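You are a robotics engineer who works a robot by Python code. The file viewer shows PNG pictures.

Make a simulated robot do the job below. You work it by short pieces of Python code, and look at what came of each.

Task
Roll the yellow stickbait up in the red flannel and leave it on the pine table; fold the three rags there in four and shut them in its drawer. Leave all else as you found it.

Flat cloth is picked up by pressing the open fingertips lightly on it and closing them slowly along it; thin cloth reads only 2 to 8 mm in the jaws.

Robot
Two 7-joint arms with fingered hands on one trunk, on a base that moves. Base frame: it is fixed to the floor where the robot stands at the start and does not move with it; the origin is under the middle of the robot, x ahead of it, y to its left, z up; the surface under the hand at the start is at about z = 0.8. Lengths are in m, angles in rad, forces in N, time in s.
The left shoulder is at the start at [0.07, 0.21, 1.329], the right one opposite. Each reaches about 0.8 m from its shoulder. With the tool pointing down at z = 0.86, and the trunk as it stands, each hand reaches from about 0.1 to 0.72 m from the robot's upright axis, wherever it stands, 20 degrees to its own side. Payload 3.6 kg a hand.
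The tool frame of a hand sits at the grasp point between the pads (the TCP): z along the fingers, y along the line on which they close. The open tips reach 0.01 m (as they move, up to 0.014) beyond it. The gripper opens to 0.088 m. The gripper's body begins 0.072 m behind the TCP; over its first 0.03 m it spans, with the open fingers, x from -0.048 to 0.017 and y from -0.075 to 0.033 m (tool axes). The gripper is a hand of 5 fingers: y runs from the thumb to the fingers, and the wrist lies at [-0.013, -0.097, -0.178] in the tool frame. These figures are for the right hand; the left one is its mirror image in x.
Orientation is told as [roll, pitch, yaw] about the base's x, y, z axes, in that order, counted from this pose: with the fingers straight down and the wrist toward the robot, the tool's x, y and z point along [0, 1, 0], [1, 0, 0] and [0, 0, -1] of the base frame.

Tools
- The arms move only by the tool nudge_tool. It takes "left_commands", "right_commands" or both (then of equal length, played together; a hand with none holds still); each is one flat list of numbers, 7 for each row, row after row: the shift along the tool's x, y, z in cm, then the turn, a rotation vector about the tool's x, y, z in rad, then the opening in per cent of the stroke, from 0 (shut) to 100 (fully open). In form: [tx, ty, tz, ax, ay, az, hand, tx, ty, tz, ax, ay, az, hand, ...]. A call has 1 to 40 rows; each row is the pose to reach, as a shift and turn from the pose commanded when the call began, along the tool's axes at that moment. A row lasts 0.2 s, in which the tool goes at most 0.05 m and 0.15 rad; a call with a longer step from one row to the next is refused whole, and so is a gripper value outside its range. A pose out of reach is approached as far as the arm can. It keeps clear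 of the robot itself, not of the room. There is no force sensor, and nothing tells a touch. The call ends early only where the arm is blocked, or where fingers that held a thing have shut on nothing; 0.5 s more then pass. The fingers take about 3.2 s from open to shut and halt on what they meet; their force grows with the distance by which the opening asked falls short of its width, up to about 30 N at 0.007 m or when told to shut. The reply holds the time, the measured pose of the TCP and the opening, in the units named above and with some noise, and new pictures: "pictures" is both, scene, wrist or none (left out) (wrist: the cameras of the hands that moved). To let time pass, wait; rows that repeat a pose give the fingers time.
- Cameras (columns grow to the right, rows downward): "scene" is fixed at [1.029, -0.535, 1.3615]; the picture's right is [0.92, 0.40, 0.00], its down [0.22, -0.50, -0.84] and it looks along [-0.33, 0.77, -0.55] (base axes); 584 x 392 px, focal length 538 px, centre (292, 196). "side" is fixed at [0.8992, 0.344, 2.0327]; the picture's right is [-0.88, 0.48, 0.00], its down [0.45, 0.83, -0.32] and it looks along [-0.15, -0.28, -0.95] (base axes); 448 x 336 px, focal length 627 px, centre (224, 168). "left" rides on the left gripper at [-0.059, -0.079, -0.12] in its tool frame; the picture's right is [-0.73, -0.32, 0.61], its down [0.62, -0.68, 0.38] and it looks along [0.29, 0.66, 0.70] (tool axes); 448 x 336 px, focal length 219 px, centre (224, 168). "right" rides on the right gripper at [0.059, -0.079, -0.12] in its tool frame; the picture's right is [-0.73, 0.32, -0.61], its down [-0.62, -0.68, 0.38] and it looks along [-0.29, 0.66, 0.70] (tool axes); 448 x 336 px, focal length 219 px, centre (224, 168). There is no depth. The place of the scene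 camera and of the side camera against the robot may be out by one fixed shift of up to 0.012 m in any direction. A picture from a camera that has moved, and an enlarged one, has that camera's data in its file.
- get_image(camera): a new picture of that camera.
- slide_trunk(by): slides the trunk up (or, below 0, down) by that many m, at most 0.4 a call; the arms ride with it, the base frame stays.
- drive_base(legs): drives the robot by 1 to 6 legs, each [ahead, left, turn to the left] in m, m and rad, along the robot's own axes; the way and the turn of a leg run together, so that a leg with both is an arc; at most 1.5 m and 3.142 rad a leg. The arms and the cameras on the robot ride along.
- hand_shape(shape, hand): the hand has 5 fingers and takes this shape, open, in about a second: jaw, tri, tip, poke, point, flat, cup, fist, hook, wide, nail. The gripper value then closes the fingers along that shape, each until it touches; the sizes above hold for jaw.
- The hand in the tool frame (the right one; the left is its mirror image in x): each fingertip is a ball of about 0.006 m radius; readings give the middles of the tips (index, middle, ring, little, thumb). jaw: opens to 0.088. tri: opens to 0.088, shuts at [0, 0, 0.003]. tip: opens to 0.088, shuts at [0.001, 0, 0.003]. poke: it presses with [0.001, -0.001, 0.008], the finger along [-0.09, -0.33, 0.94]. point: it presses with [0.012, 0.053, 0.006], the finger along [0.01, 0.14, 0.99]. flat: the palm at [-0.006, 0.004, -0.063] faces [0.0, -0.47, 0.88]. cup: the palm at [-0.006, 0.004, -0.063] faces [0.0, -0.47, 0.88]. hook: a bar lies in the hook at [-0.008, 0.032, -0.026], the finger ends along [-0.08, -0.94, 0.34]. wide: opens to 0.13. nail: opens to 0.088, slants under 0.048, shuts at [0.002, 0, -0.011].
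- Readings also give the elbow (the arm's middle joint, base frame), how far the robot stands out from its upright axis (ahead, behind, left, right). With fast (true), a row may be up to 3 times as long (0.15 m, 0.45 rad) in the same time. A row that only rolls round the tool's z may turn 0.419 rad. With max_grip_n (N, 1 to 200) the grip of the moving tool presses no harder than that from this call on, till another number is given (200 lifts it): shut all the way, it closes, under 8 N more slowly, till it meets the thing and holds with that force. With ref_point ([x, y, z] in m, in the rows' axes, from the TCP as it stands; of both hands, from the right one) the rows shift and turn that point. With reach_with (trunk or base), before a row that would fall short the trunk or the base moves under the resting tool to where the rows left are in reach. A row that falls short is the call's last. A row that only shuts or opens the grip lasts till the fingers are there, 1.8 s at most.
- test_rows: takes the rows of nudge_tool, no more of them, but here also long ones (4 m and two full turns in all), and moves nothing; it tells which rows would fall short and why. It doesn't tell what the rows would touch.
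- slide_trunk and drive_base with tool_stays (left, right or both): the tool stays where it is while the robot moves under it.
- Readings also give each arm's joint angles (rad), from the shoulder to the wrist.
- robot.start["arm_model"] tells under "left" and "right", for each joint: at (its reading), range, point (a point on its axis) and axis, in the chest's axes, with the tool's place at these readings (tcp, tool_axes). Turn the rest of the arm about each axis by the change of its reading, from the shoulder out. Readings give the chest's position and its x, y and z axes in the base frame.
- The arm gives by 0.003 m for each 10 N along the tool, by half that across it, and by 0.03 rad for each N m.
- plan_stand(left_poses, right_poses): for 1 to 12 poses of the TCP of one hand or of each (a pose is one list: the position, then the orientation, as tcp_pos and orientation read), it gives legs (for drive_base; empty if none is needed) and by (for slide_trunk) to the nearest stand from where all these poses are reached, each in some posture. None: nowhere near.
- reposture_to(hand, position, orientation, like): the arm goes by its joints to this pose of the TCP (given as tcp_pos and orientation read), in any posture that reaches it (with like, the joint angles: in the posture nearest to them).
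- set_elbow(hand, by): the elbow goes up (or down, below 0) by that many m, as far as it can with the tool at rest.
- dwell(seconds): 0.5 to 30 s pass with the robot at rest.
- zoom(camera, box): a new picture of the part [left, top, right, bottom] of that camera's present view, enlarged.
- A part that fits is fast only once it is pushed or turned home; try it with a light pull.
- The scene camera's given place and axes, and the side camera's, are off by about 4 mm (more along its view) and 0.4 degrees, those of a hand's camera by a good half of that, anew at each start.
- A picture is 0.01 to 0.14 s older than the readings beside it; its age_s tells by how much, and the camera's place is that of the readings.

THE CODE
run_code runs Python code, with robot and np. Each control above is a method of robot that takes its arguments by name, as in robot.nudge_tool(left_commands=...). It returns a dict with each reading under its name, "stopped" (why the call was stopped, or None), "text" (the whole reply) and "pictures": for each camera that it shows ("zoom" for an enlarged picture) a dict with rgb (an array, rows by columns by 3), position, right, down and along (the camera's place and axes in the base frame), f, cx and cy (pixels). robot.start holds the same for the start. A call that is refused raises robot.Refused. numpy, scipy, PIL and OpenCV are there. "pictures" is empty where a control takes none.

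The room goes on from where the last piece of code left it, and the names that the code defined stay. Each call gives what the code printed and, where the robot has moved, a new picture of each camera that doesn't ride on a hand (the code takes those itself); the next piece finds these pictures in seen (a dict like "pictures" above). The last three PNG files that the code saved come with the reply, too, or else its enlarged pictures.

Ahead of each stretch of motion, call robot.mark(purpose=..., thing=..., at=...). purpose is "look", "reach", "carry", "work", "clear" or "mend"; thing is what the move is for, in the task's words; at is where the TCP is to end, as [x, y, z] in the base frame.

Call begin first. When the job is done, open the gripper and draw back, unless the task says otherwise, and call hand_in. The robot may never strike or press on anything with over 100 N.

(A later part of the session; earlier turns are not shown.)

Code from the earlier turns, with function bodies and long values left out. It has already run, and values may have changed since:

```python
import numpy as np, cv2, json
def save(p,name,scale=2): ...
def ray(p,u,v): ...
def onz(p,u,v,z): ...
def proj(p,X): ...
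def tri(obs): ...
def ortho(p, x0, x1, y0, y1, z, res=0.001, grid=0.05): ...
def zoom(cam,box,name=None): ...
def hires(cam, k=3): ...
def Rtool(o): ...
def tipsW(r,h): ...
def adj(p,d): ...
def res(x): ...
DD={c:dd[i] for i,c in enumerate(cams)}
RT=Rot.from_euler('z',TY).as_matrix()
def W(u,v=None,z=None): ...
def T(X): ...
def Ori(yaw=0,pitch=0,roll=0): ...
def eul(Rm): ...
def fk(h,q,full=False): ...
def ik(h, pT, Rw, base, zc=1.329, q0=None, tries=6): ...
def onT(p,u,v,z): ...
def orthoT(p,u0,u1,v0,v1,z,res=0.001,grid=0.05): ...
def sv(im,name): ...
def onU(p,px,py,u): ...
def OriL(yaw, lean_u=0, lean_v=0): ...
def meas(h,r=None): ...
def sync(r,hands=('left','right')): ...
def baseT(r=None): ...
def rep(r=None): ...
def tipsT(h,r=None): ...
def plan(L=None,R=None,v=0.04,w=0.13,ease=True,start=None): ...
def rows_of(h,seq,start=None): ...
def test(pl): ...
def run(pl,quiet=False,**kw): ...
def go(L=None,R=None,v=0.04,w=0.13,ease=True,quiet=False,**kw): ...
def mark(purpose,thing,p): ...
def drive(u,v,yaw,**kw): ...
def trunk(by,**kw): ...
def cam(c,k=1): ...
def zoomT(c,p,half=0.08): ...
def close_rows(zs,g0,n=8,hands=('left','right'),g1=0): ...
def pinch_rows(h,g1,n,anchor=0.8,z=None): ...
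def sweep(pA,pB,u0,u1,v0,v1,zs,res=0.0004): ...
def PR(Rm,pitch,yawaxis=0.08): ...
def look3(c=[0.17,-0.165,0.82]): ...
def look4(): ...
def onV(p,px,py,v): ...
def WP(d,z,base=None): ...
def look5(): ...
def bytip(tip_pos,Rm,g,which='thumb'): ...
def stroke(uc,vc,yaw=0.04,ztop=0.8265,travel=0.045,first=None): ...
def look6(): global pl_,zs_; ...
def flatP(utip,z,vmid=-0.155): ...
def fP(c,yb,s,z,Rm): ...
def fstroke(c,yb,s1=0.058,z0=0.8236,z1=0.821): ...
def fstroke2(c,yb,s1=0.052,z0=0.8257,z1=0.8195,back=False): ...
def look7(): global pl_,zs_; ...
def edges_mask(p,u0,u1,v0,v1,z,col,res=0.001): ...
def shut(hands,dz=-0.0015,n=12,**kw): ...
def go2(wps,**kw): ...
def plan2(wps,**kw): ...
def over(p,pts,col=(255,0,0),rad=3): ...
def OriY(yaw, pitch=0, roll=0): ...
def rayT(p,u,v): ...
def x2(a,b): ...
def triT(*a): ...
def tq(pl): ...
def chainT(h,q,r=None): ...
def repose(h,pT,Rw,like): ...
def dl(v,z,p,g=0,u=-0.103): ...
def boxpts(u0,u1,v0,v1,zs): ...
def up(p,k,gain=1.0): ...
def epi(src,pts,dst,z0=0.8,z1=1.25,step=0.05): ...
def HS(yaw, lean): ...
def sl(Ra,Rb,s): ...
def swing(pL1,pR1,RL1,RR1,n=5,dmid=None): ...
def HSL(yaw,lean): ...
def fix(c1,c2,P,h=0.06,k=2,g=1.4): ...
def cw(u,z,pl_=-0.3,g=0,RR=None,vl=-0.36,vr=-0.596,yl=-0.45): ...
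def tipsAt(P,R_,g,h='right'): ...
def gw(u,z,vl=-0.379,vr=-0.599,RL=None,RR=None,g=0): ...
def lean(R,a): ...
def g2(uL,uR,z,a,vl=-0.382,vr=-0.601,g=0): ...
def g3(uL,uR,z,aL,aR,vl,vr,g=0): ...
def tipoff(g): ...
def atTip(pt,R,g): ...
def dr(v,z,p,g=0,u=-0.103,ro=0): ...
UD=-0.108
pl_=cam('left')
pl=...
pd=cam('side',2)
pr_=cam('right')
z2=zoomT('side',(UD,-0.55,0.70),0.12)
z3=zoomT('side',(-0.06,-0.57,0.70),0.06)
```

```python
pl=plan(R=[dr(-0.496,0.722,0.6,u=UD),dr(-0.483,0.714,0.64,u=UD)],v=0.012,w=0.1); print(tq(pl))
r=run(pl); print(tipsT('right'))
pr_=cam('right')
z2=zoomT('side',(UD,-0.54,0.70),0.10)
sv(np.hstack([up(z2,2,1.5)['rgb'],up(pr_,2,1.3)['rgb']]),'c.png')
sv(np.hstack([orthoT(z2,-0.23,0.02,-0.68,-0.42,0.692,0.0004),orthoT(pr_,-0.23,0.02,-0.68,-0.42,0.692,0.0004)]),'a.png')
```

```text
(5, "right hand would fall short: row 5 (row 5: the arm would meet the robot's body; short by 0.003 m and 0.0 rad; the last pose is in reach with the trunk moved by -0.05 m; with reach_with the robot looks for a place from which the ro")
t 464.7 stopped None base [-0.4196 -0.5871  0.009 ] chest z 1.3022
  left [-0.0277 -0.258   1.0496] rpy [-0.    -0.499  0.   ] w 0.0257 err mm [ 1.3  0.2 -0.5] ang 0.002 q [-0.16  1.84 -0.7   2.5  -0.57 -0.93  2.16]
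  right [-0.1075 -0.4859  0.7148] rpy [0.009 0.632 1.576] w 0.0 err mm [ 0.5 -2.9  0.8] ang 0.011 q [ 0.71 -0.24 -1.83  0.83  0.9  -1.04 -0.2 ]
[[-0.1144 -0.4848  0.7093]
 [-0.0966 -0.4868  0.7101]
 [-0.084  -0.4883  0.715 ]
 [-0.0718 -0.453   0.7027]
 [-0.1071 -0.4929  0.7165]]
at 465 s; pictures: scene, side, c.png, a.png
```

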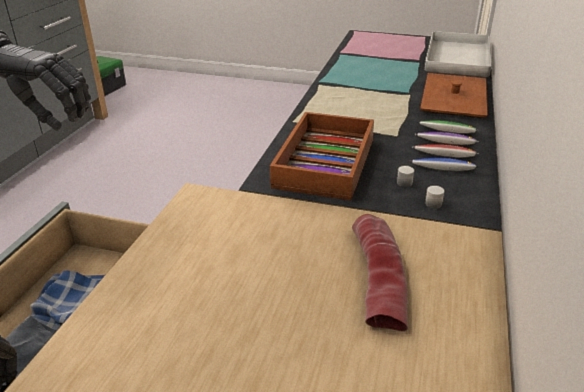

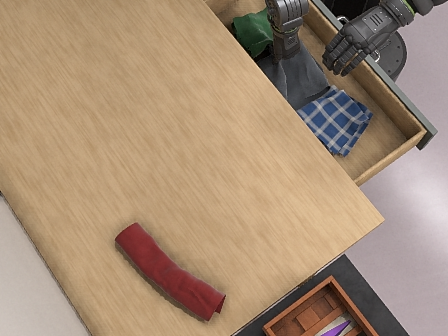

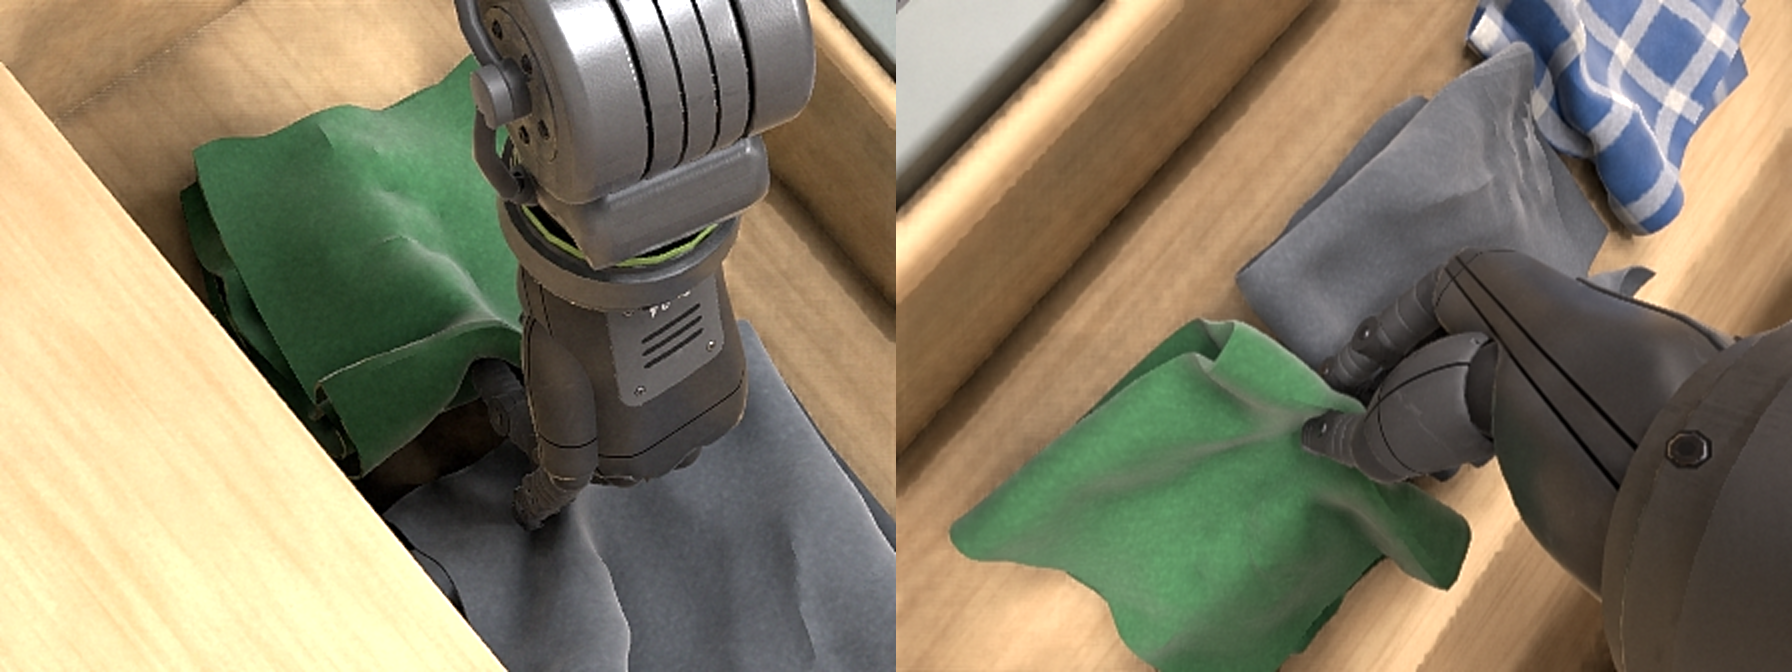

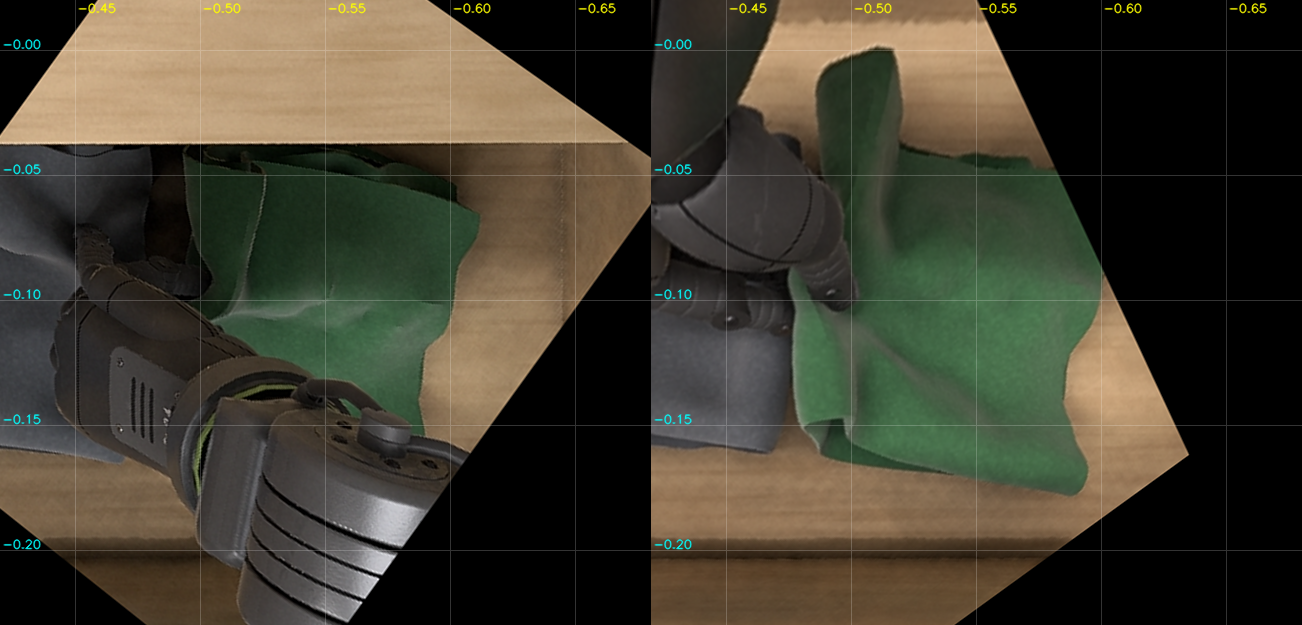

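```python
pl=plan(R=[dr(-0.486,0.7195,0.57,g=22,u=UD),dr(-0.480,0.729,0.42,g=38,u=UD),dr(-0.478,0.752,0.26,g=42,u=UD),dr(-0.50,0.80,0.15,g=42,u=UD)],v=0.02,w=0.09); print(tq(pl))
```

```text
(12, 'every row is in reach')
at 465 s; pictures: scene, side
```

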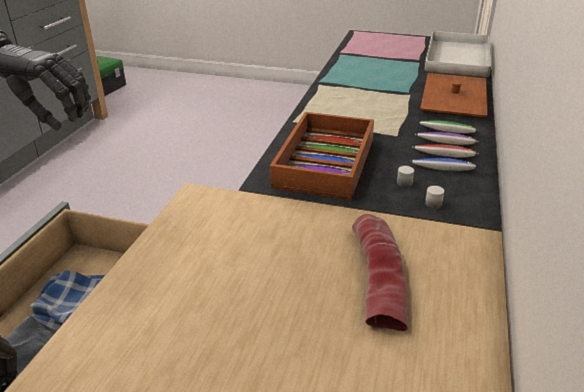

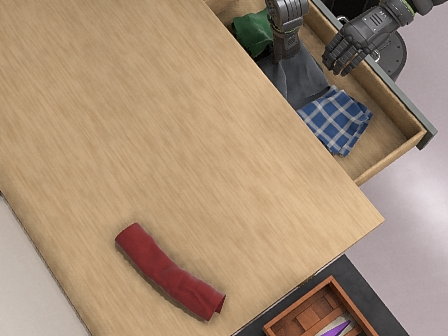

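```python
pl=plan(R=[dr(-0.486,0.7195,0.57,g=22,u=UD),dr(-0.480,0.729,0.42,g=38,u=UD),dr(-0.478,0.756,0.26,g=42,u=UD)],v=0.02,w=0.09)
mark('clear','green rag',(UD,-0.478,0.756))
r=run(pl)
pr_=cam('right')
z2=zoomT('side',(UD,-0.52,0.70),0.11)
sv(np.hstack([up(z2,2,1.5)['rgb'],up(pr_,2,1.3)['rgb']]),'c.png')
```

```text
t 467.1 stopped None base [-0.4196 -0.5871  0.009 ] chest z 1.3021
  left [-0.0277 -0.2581  1.0495] rpy [-0.    -0.499  0.   ] w 0.0257 err mm [ 1.4  0.1 -0.6] ang 0.002 q [-0.16  1.85 -0.7   2.5  -0.57 -0.92  2.16]
  right [-0.1066 -0.4815  0.7572] rpy [0.    0.255 1.572] w 0.037 err mm [ 1.4 -3.5  1.2] ang 0.005 q [ 0.64  0.1  -1.58  1.34  0.75 -0.92 -0.23]
at 467 s; pictures: scene, side, c.png
```

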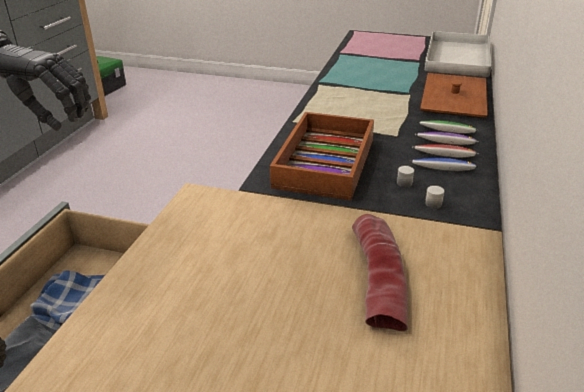

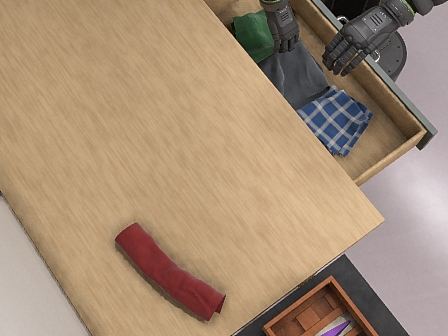

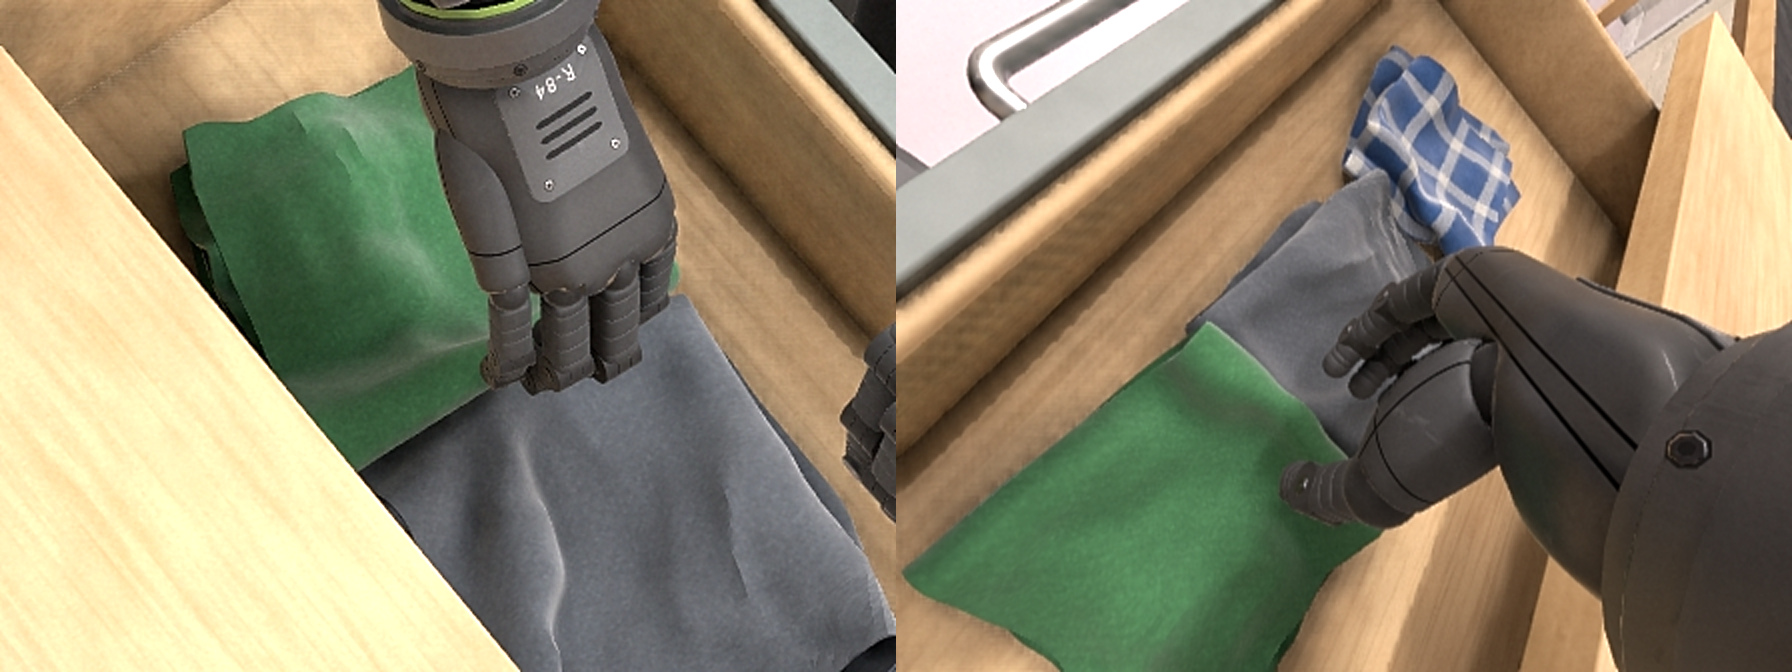

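```python
Rh=Ori(0,-0.65)
Ls=[((-0.10,-0.29,0.97),Ori(0,-0.52),30),((-0.22,-0.34,0.895),Ori(0,-0.57),30),((-0.315,-0.38,0.83),Ori(0,-0.62),30)]
Rs=[dr(-0.505,0.795,0.15,g=44,u=-0.112),dr(-0.56,0.84,0.05,g=47,u=-0.122),((-0.135,-0.62,0.87),OriY(1.45,0.0),50)]
pl=plan(L=Ls,R=Rs,v=0.035,w=0.1); print(tq(pl))
```

```text
(13, 'every row is in reach')
at 467 s; pictures: scene, side
```

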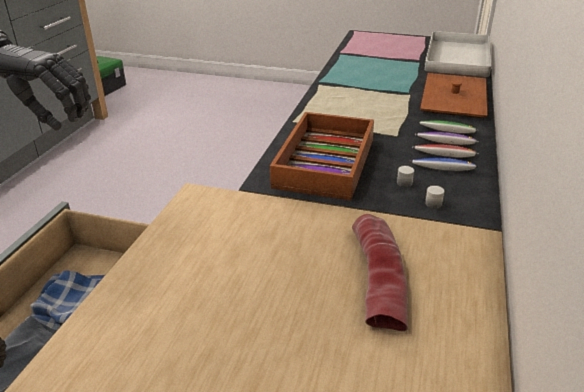

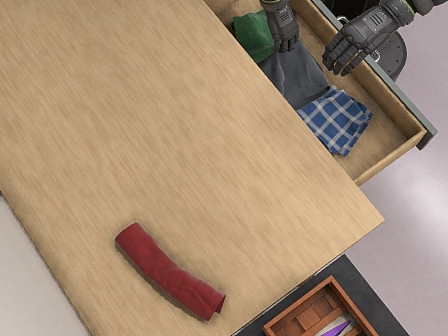

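```python
mark('reach','drawer',(-0.315,-0.38,0.83))
r=run(pl)
pr_=cam('right',2); pl_=cam('left',2); pd=cam('side',3)
sv(np.hstack([up(pl_,1,1.3)['rgb'],up(pr_,1,1.3)['rgb']]),'c.png')
a=orthoT(up(pd,1,1.3),-0.23,0.05,-0.68,-0.1,0.692,0.0005); b_=orthoT(up(pr_,1,1.3),-0.23,0.05,-0.68,-0.1,0.692,0.0005)
sv(np.vstack([a,b_]),'a.png')
sv(orthoT(up(pl_,1,1.3),-0.23,0.05,-0.68,-0.1,0.692,0.0005),'b.png')
```

```text
t 470.9 stopped None base [-0.4196 -0.5871  0.009 ] chest z 1.3035
  left [-0.3137 -0.3793  0.8299] rpy [-0.002 -0.616  0.005] w 0.0257 err mm [ 1.3  0.7 -0.1] ang 0.006 q [-0.84  0.8  -0.93  1.83 -1.88 -1.25  2.28]
  right [-0.1341 -0.6242  0.8703] rpy [ 0.002 -0.007  1.45 ] w 0.0432 err mm [ 0.9 -4.2  0.3] ang 0.007 q [ 0.58  0.81 -1.43  2.12  0.78 -0.78 -0.15]
at 471 s; pictures: scene, side, c.png, a.png, b.png
```

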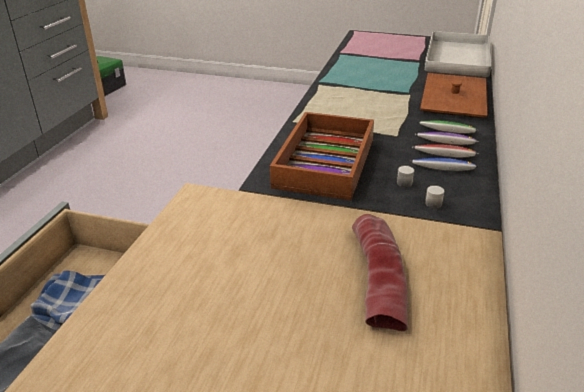

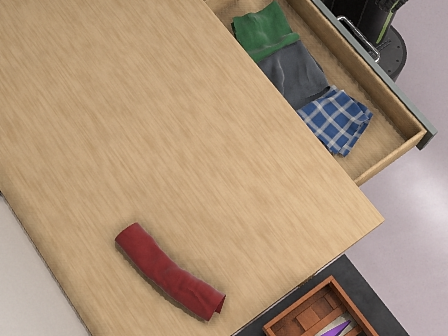

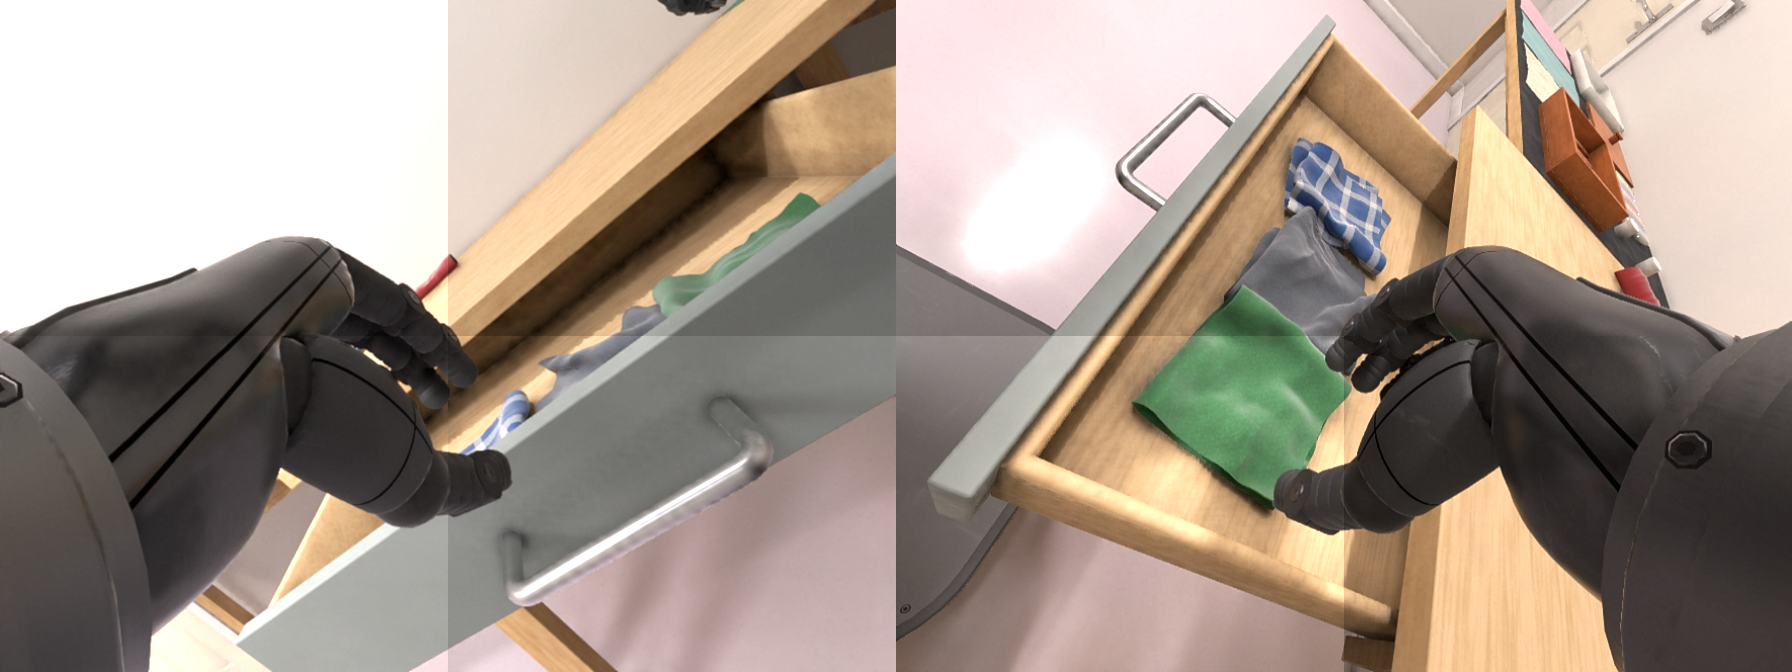

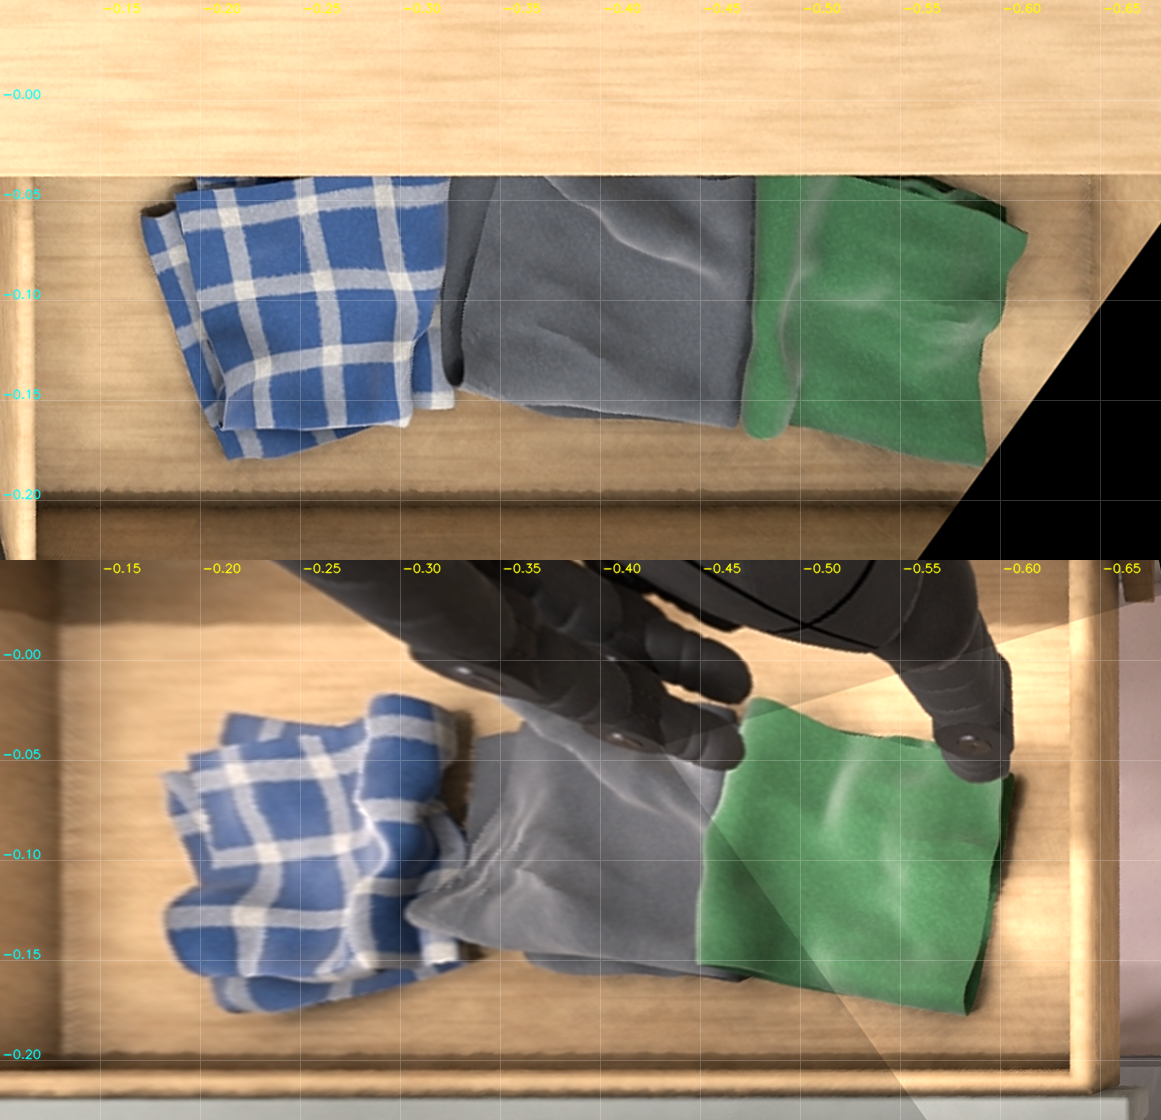

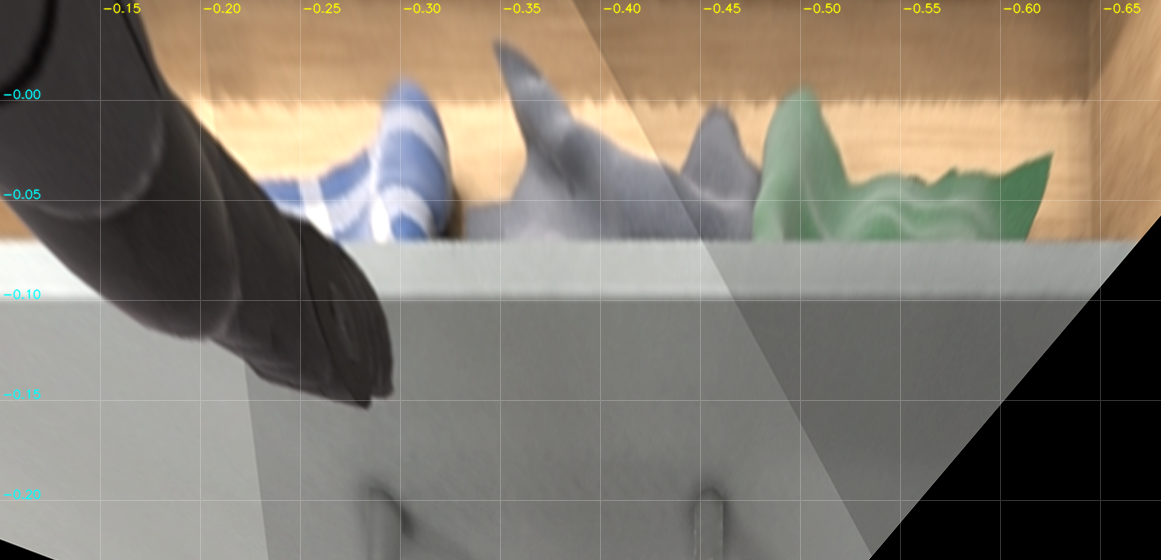

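```python
zl=zoom('left',[225,85,425,235]); zr=zoom('right',[140,60,290,172])
sv(np.hstack([up(zl,2,1.4)['rgb'],up(zr,2,1.4)['rgb']]),'c.png')
z2=zoomT('side',(-0.1,-0.4,0.70),0.2); sv(up(z2,3,1.4)['rgb'],'a.png')
for z in (0.69,0.70,0.71,0.72): print(z,onT(pl_,538,361,z))
# handle position
print([onT(pl_,*p,0.7175) for p in [(522,592),(760,457),(640,527)]], [onT(pr_,*p,0.7175) for p in [(1122-896,168),(1198-896,99)]])
```

```text
0.69 [ 0.0395 -0.3462  0.69  ]
0.7 [ 0.0141 -0.351   0.7   ]
0.71 [-0.0114 -0.3558  0.71  ]
0.72 [-0.0369 -0.3607  0.72  ]
[array([-0.2753, -0.3168,  0.7175]), array([-0.2768, -0.4491,  0.7175]), array([-0.2771, -0.3884,  0.7175])] [array([-0.2721, -0.443 ,  0.7175]), array([-0.2706, -0.3185,  0.7175])]
at 471 s; pictures: c.png, a.png
```

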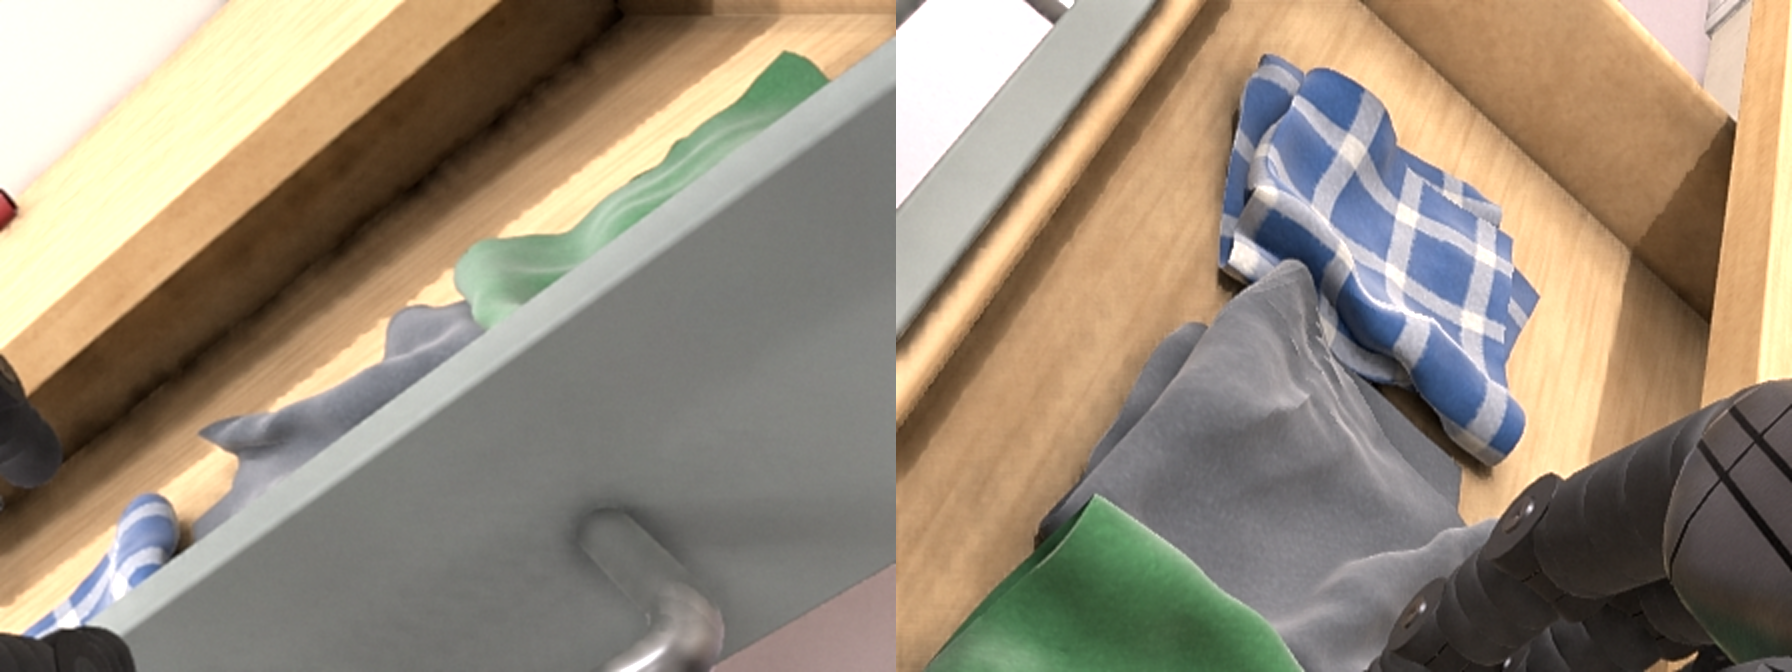

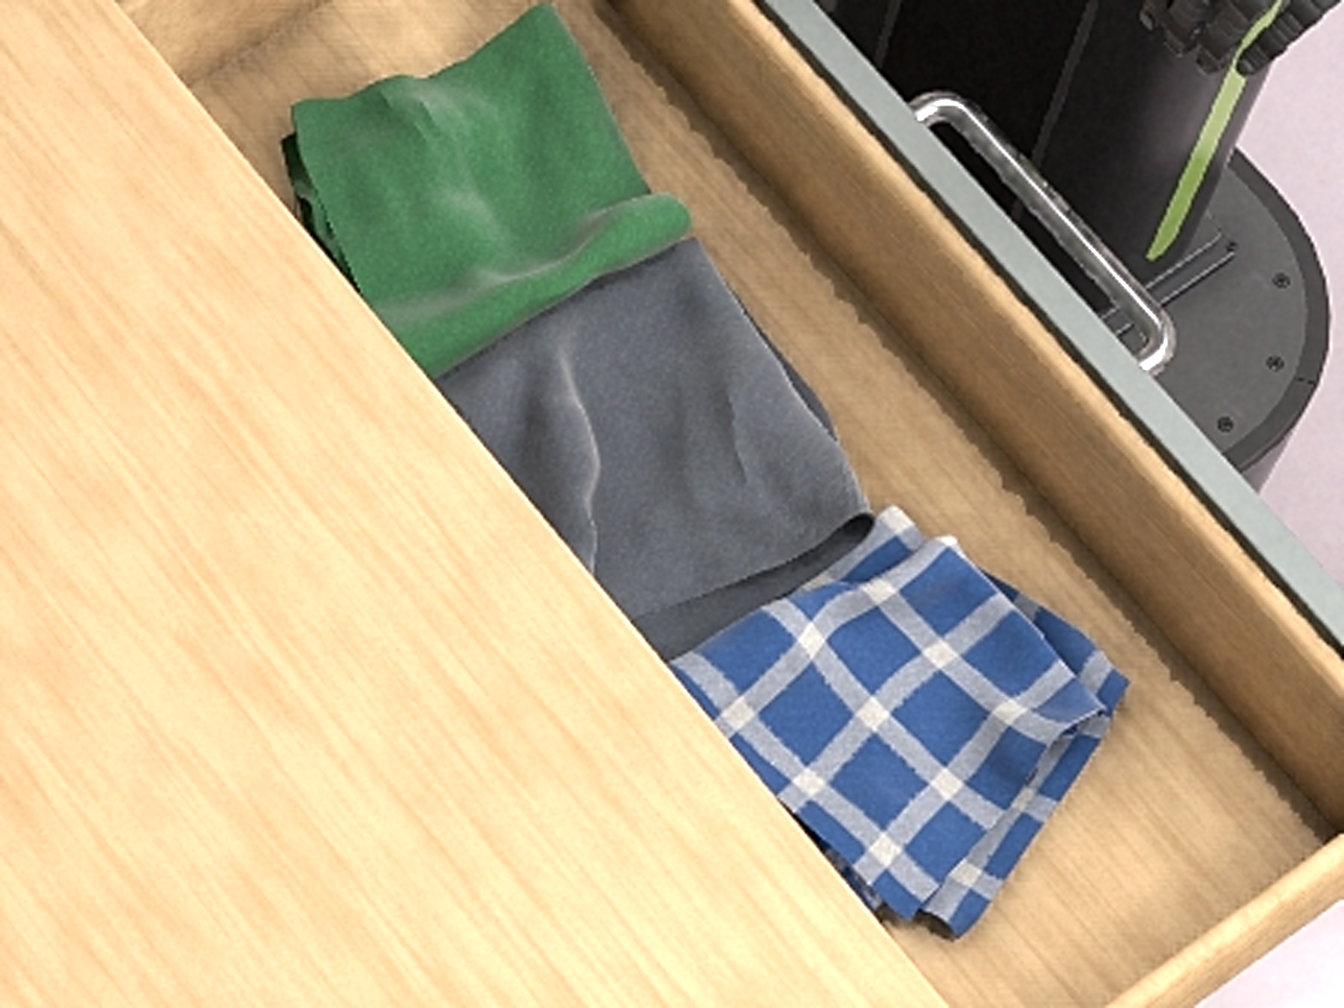

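```python
pgo=np.array([-0.2665,-0.387,0.7087]); zt=RT.T@Rh[:,2]; print(zt)
pl=plan(L=[(pgo-0.07*zt+np.array([0,0,0.004]),Rh,30),(pgo-0.03*zt,Rh,30),(pgo,Rh,30)],v=[0.03,0.02,0.012]); print(tq(pl))
pl2=plan(L=[((-0.0238,-0.387,0.7087),Rh,30)],v=0.02,start={'left':pl['left'][-1]}); print(tq({'left':pl['left']+pl2['left']}))
```

```text
[ 0.6052 -0.     -0.7961]
(9, 'every row is in reach')
(23, 'every row is in reach')
at 471 s; pictures: scene, side
```

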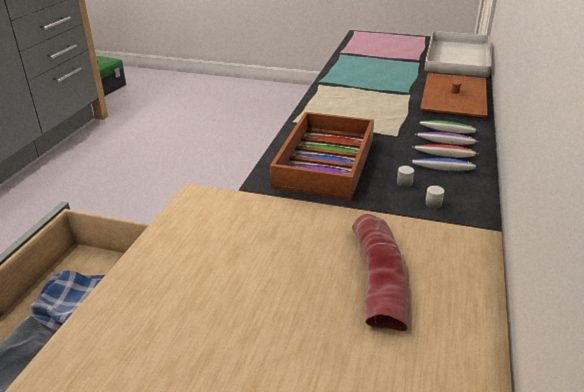

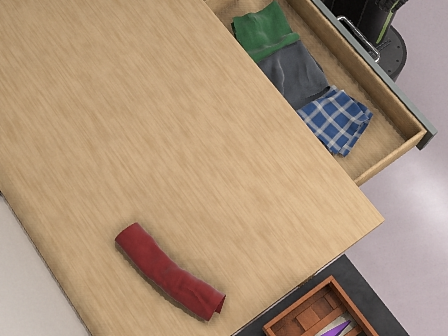

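```python
mark('reach','drawer',pgo)
r=run(pl)
pl_=cam('left'); A=up(pl_,2,1.2)['rgb']
e=np.linalg.norm(meas('left',r)[0]-pgo)
if r['stopped'] is None and e<0.004:
    r=run({'left':[[pgo,Rh,0]]},max_grip_n=30)
pl_=cam('left'); sv(np.hstack([A,up(pl_,2,1.2)['rgb']]),'a.png')
```

```text
t 473.1 stopped None base [-0.4196 -0.5871  0.009 ] chest z 1.303
  left [-0.2657 -0.3865  0.7088] rpy [-0.004 -0.646  0.005] w 0.0257 err mm [0.8 0.5 0.1] ang 0.006 q [-0.55  0.51 -0.91  1.24 -2.   -1.17  2.57]
  right [-0.1338 -0.6244  0.8701] rpy [ 0.002 -0.007  1.45 ] w 0.0432 err mm [ 1.2 -4.4  0.1] ang 0.007 q [ 0.58  0.81 -1.43  2.13  0.78 -0.78 -0.15]
t 474.8 stopped None base [-0.4196 -0.5872  0.009 ] chest z 1.3027
  left [-0.2652 -0.3866  0.706 ] rpy [ 0.002 -0.651 -0.004] w 0.0 err mm [ 1.3  0.4 -2.7] ang 0.003 q [-0.54  0.5  -0.92  1.22 -2.   -1.18  2.58]
  right [-0.1339 -0.6242  0.8702] rpy [ 0.002 -0.007  1.45 ] w 0.0432 err mm [ 1.1 -4.2  0.2] ang 0.007 q [ 0.58  0.81 -1.43  2.13  0.78 -0.78 -0.15]
at 475 s; pictures: scene, side, a.png
```

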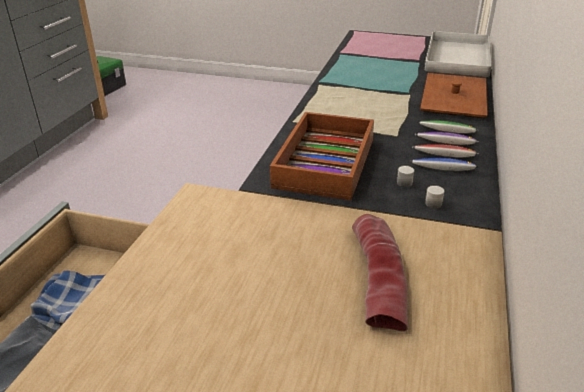

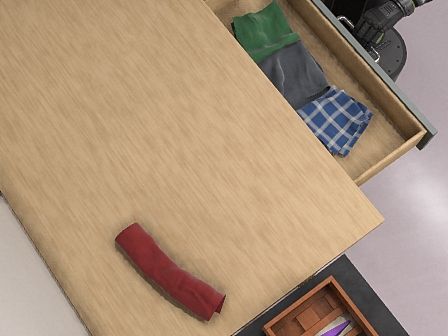

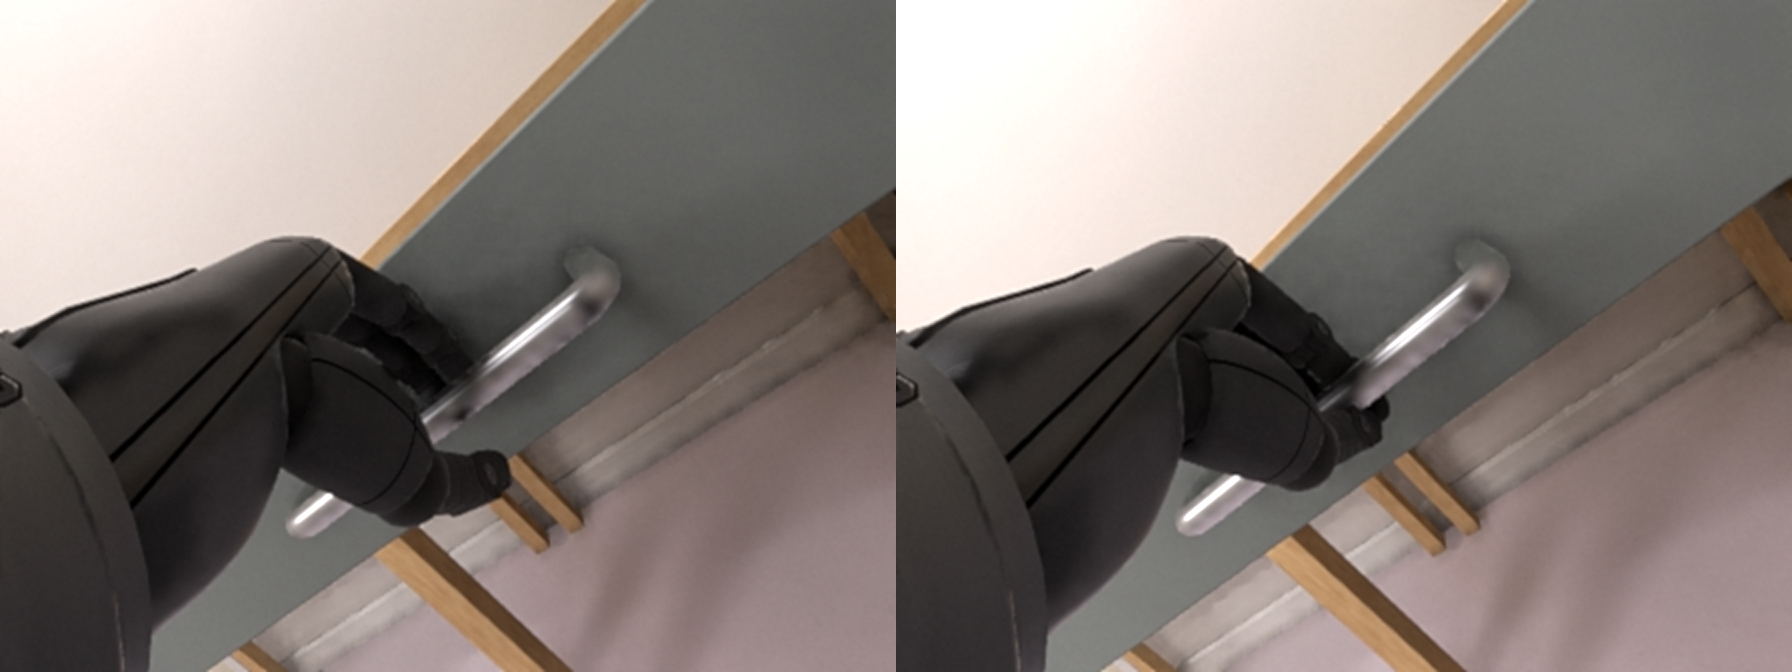

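```python
mark('work','drawer',(-0.0238,-0.387,0.7075))
pl=plan(L=[((-0.045,-0.387,0.7075),Rh,0)],v=0.016); print(tq(pl))
r=run(pl); print(tipsT('left'))
pl_=cam('left'); pr_=cam('right')
sv(np.hstack([up(pl_,2,1.3)['rgb'],up(pr_,2,1.2)['rgb']]),'a.png')
```

```text
(16, 'every row is in reach')
t 478.7 stopped None base [-0.4196 -0.5872  0.009 ] chest z 1.3024
  left [-0.0497 -0.3864  0.7057] rpy [ 0.003 -0.653 -0.006] w 0.0 err mm [-4.7  0.6 -1.8] ang 0.006 q [-0.17  0.44 -0.8   1.19 -1.84 -0.78  2.46]
  right [-0.1347 -0.6242  0.8703] rpy [ 0.002 -0.007  1.45 ] w 0.0432 err mm [ 0.3 -4.2  0.3] ang 0.007 q [ 0.58  0.81 -1.43  2.13  0.78 -0.78 -0.15]
[[-0.0487 -0.3916  0.7039]
 [-0.0517 -0.3771  0.7047]
 [-0.0538 -0.3637  0.704 ]
 [-0.0523 -0.3492  0.7169]
 [-0.0519 -0.3852  0.7036]]
at 479 s; pictures: scene, side, a.png
```

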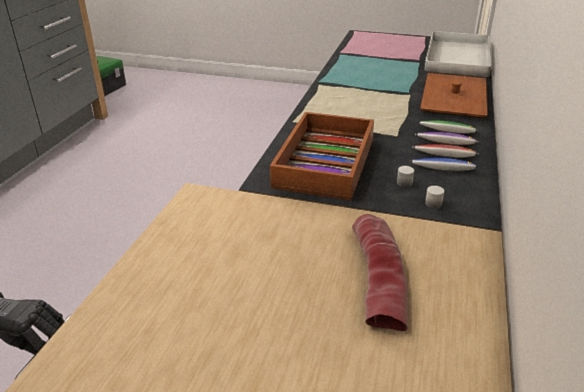

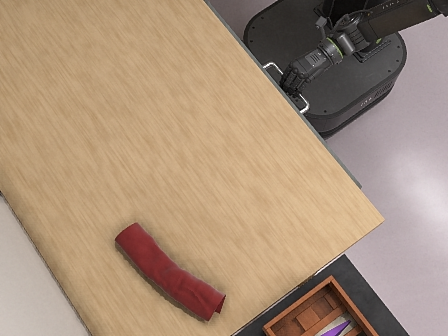

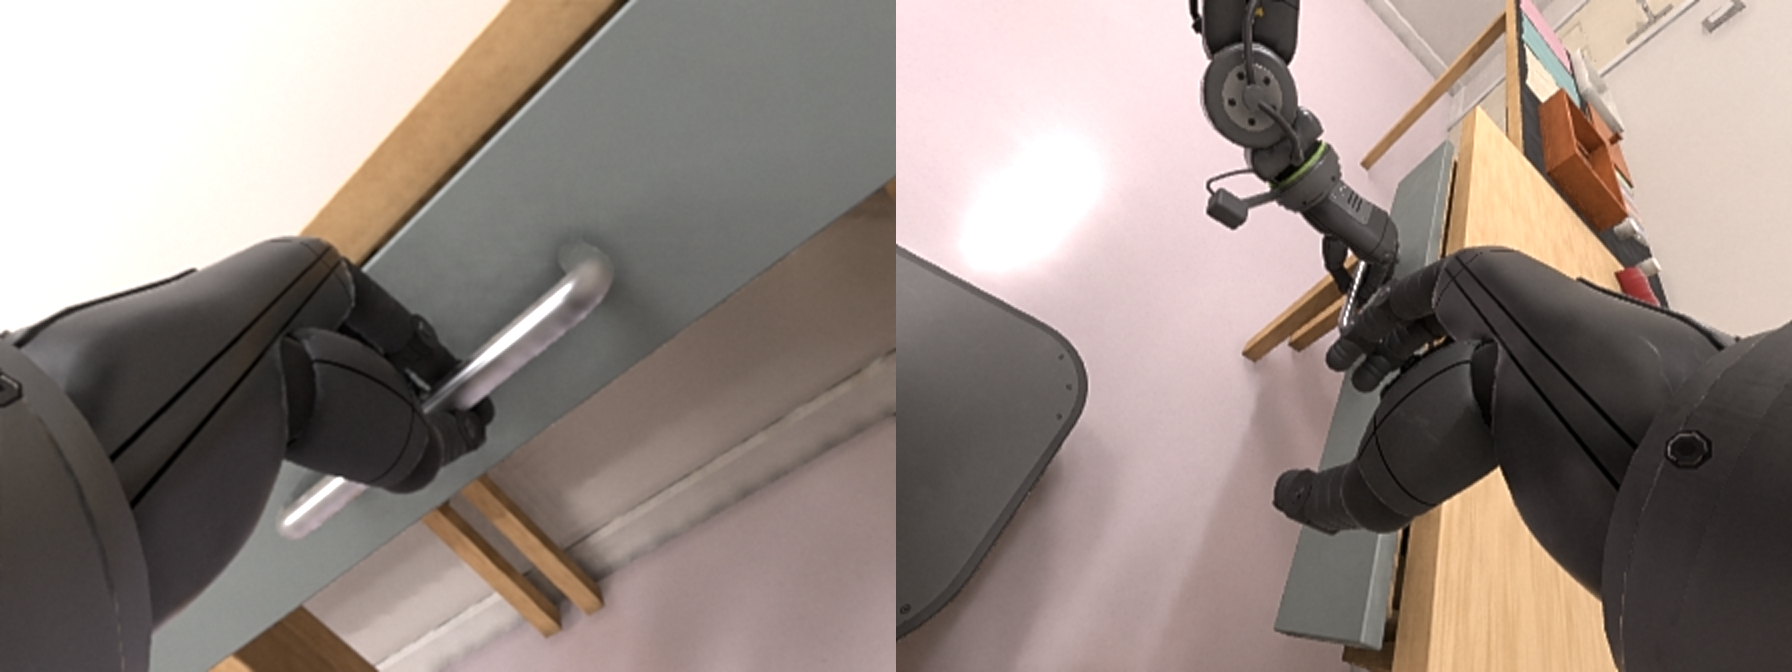

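```python
pl=plan(L=[((-0.014,-0.387,0.7072),Rh,0)],v=0.007); print(tq(pl))
r=run(pl); print(tipsT('left'))
pl_=cam('left'); pr_=cam('right')
sv(np.hstack([up(pl_,2,1.3)['rgb'],up(pr_,2,1.2)['rgb']]),'a.png')
z2=zoomT('side',(-0.03,-0.385,0.72),0.1); sv(orthoT(z2,-0.1,0.03,-0.5,-0.27,0.7175,0.0003,0.01),'b.png')
```

```text
(6, 'every row is in reach')
t 480.3 stopped None base [-0.4196 -0.5871  0.009 ] chest z 1.3024
  left [-0.0182 -0.3865  0.7054] rpy [ 0.003 -0.653 -0.006] w 0.0 err mm [-4.2  0.5 -1.8] ang 0.006 q [-0.09  0.42 -0.8   1.13 -1.83 -0.74  2.47]
  right [-0.1345 -0.6241  0.8703] rpy [ 0.002 -0.007  1.45 ] w 0.0432 err mm [ 0.5 -4.1  0.3] ang 0.007 q [ 0.58  0.81 -1.43  2.13  0.78 -0.78 -0.15]
[[-0.0173 -0.3917  0.7036]
 [-0.0203 -0.3772  0.7044]
 [-0.0223 -0.3638  0.7037]
 [-0.0208 -0.3502  0.7158]
 [-0.0205 -0.3853  0.7033]]
at 480 s; pictures: scene, side, a.png, b.png
```

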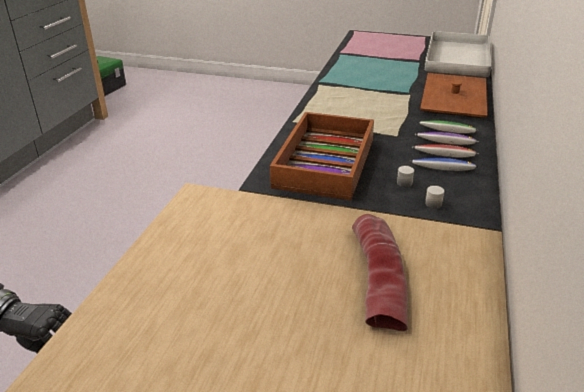

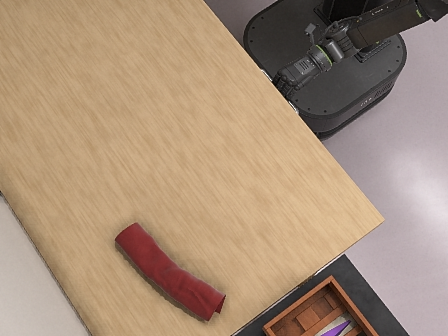

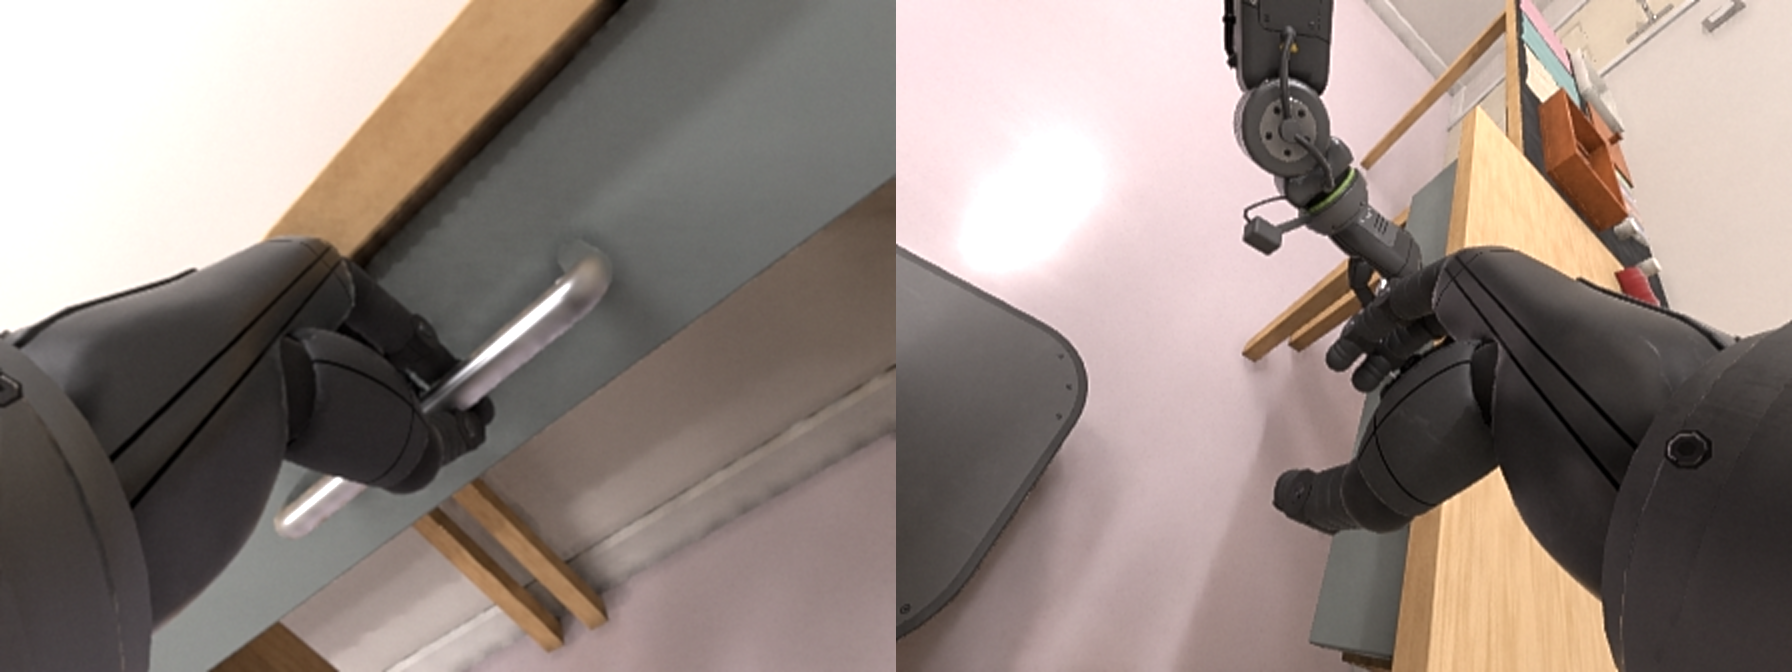

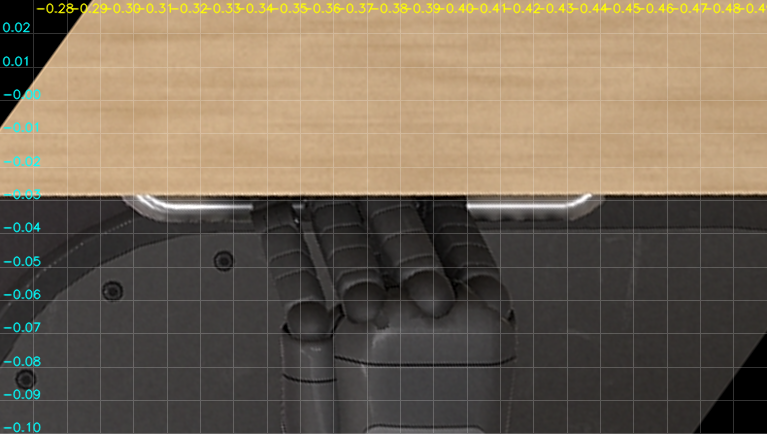

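```python
p0=adj(robot.start['pictures']['side'],DD['side']); p1=cam('side')
a=orthoT(p0,-0.08,0.0,-0.5,-0.27,0.7175,0.0002,0.01); b_=orthoT(p1,-0.08,0.0,-0.5,-0.27,0.7175,0.0002,0.01)
sv(np.vstack([a,b_]),'a.png')
```

```text
at 480 s; pictures: a.png
```

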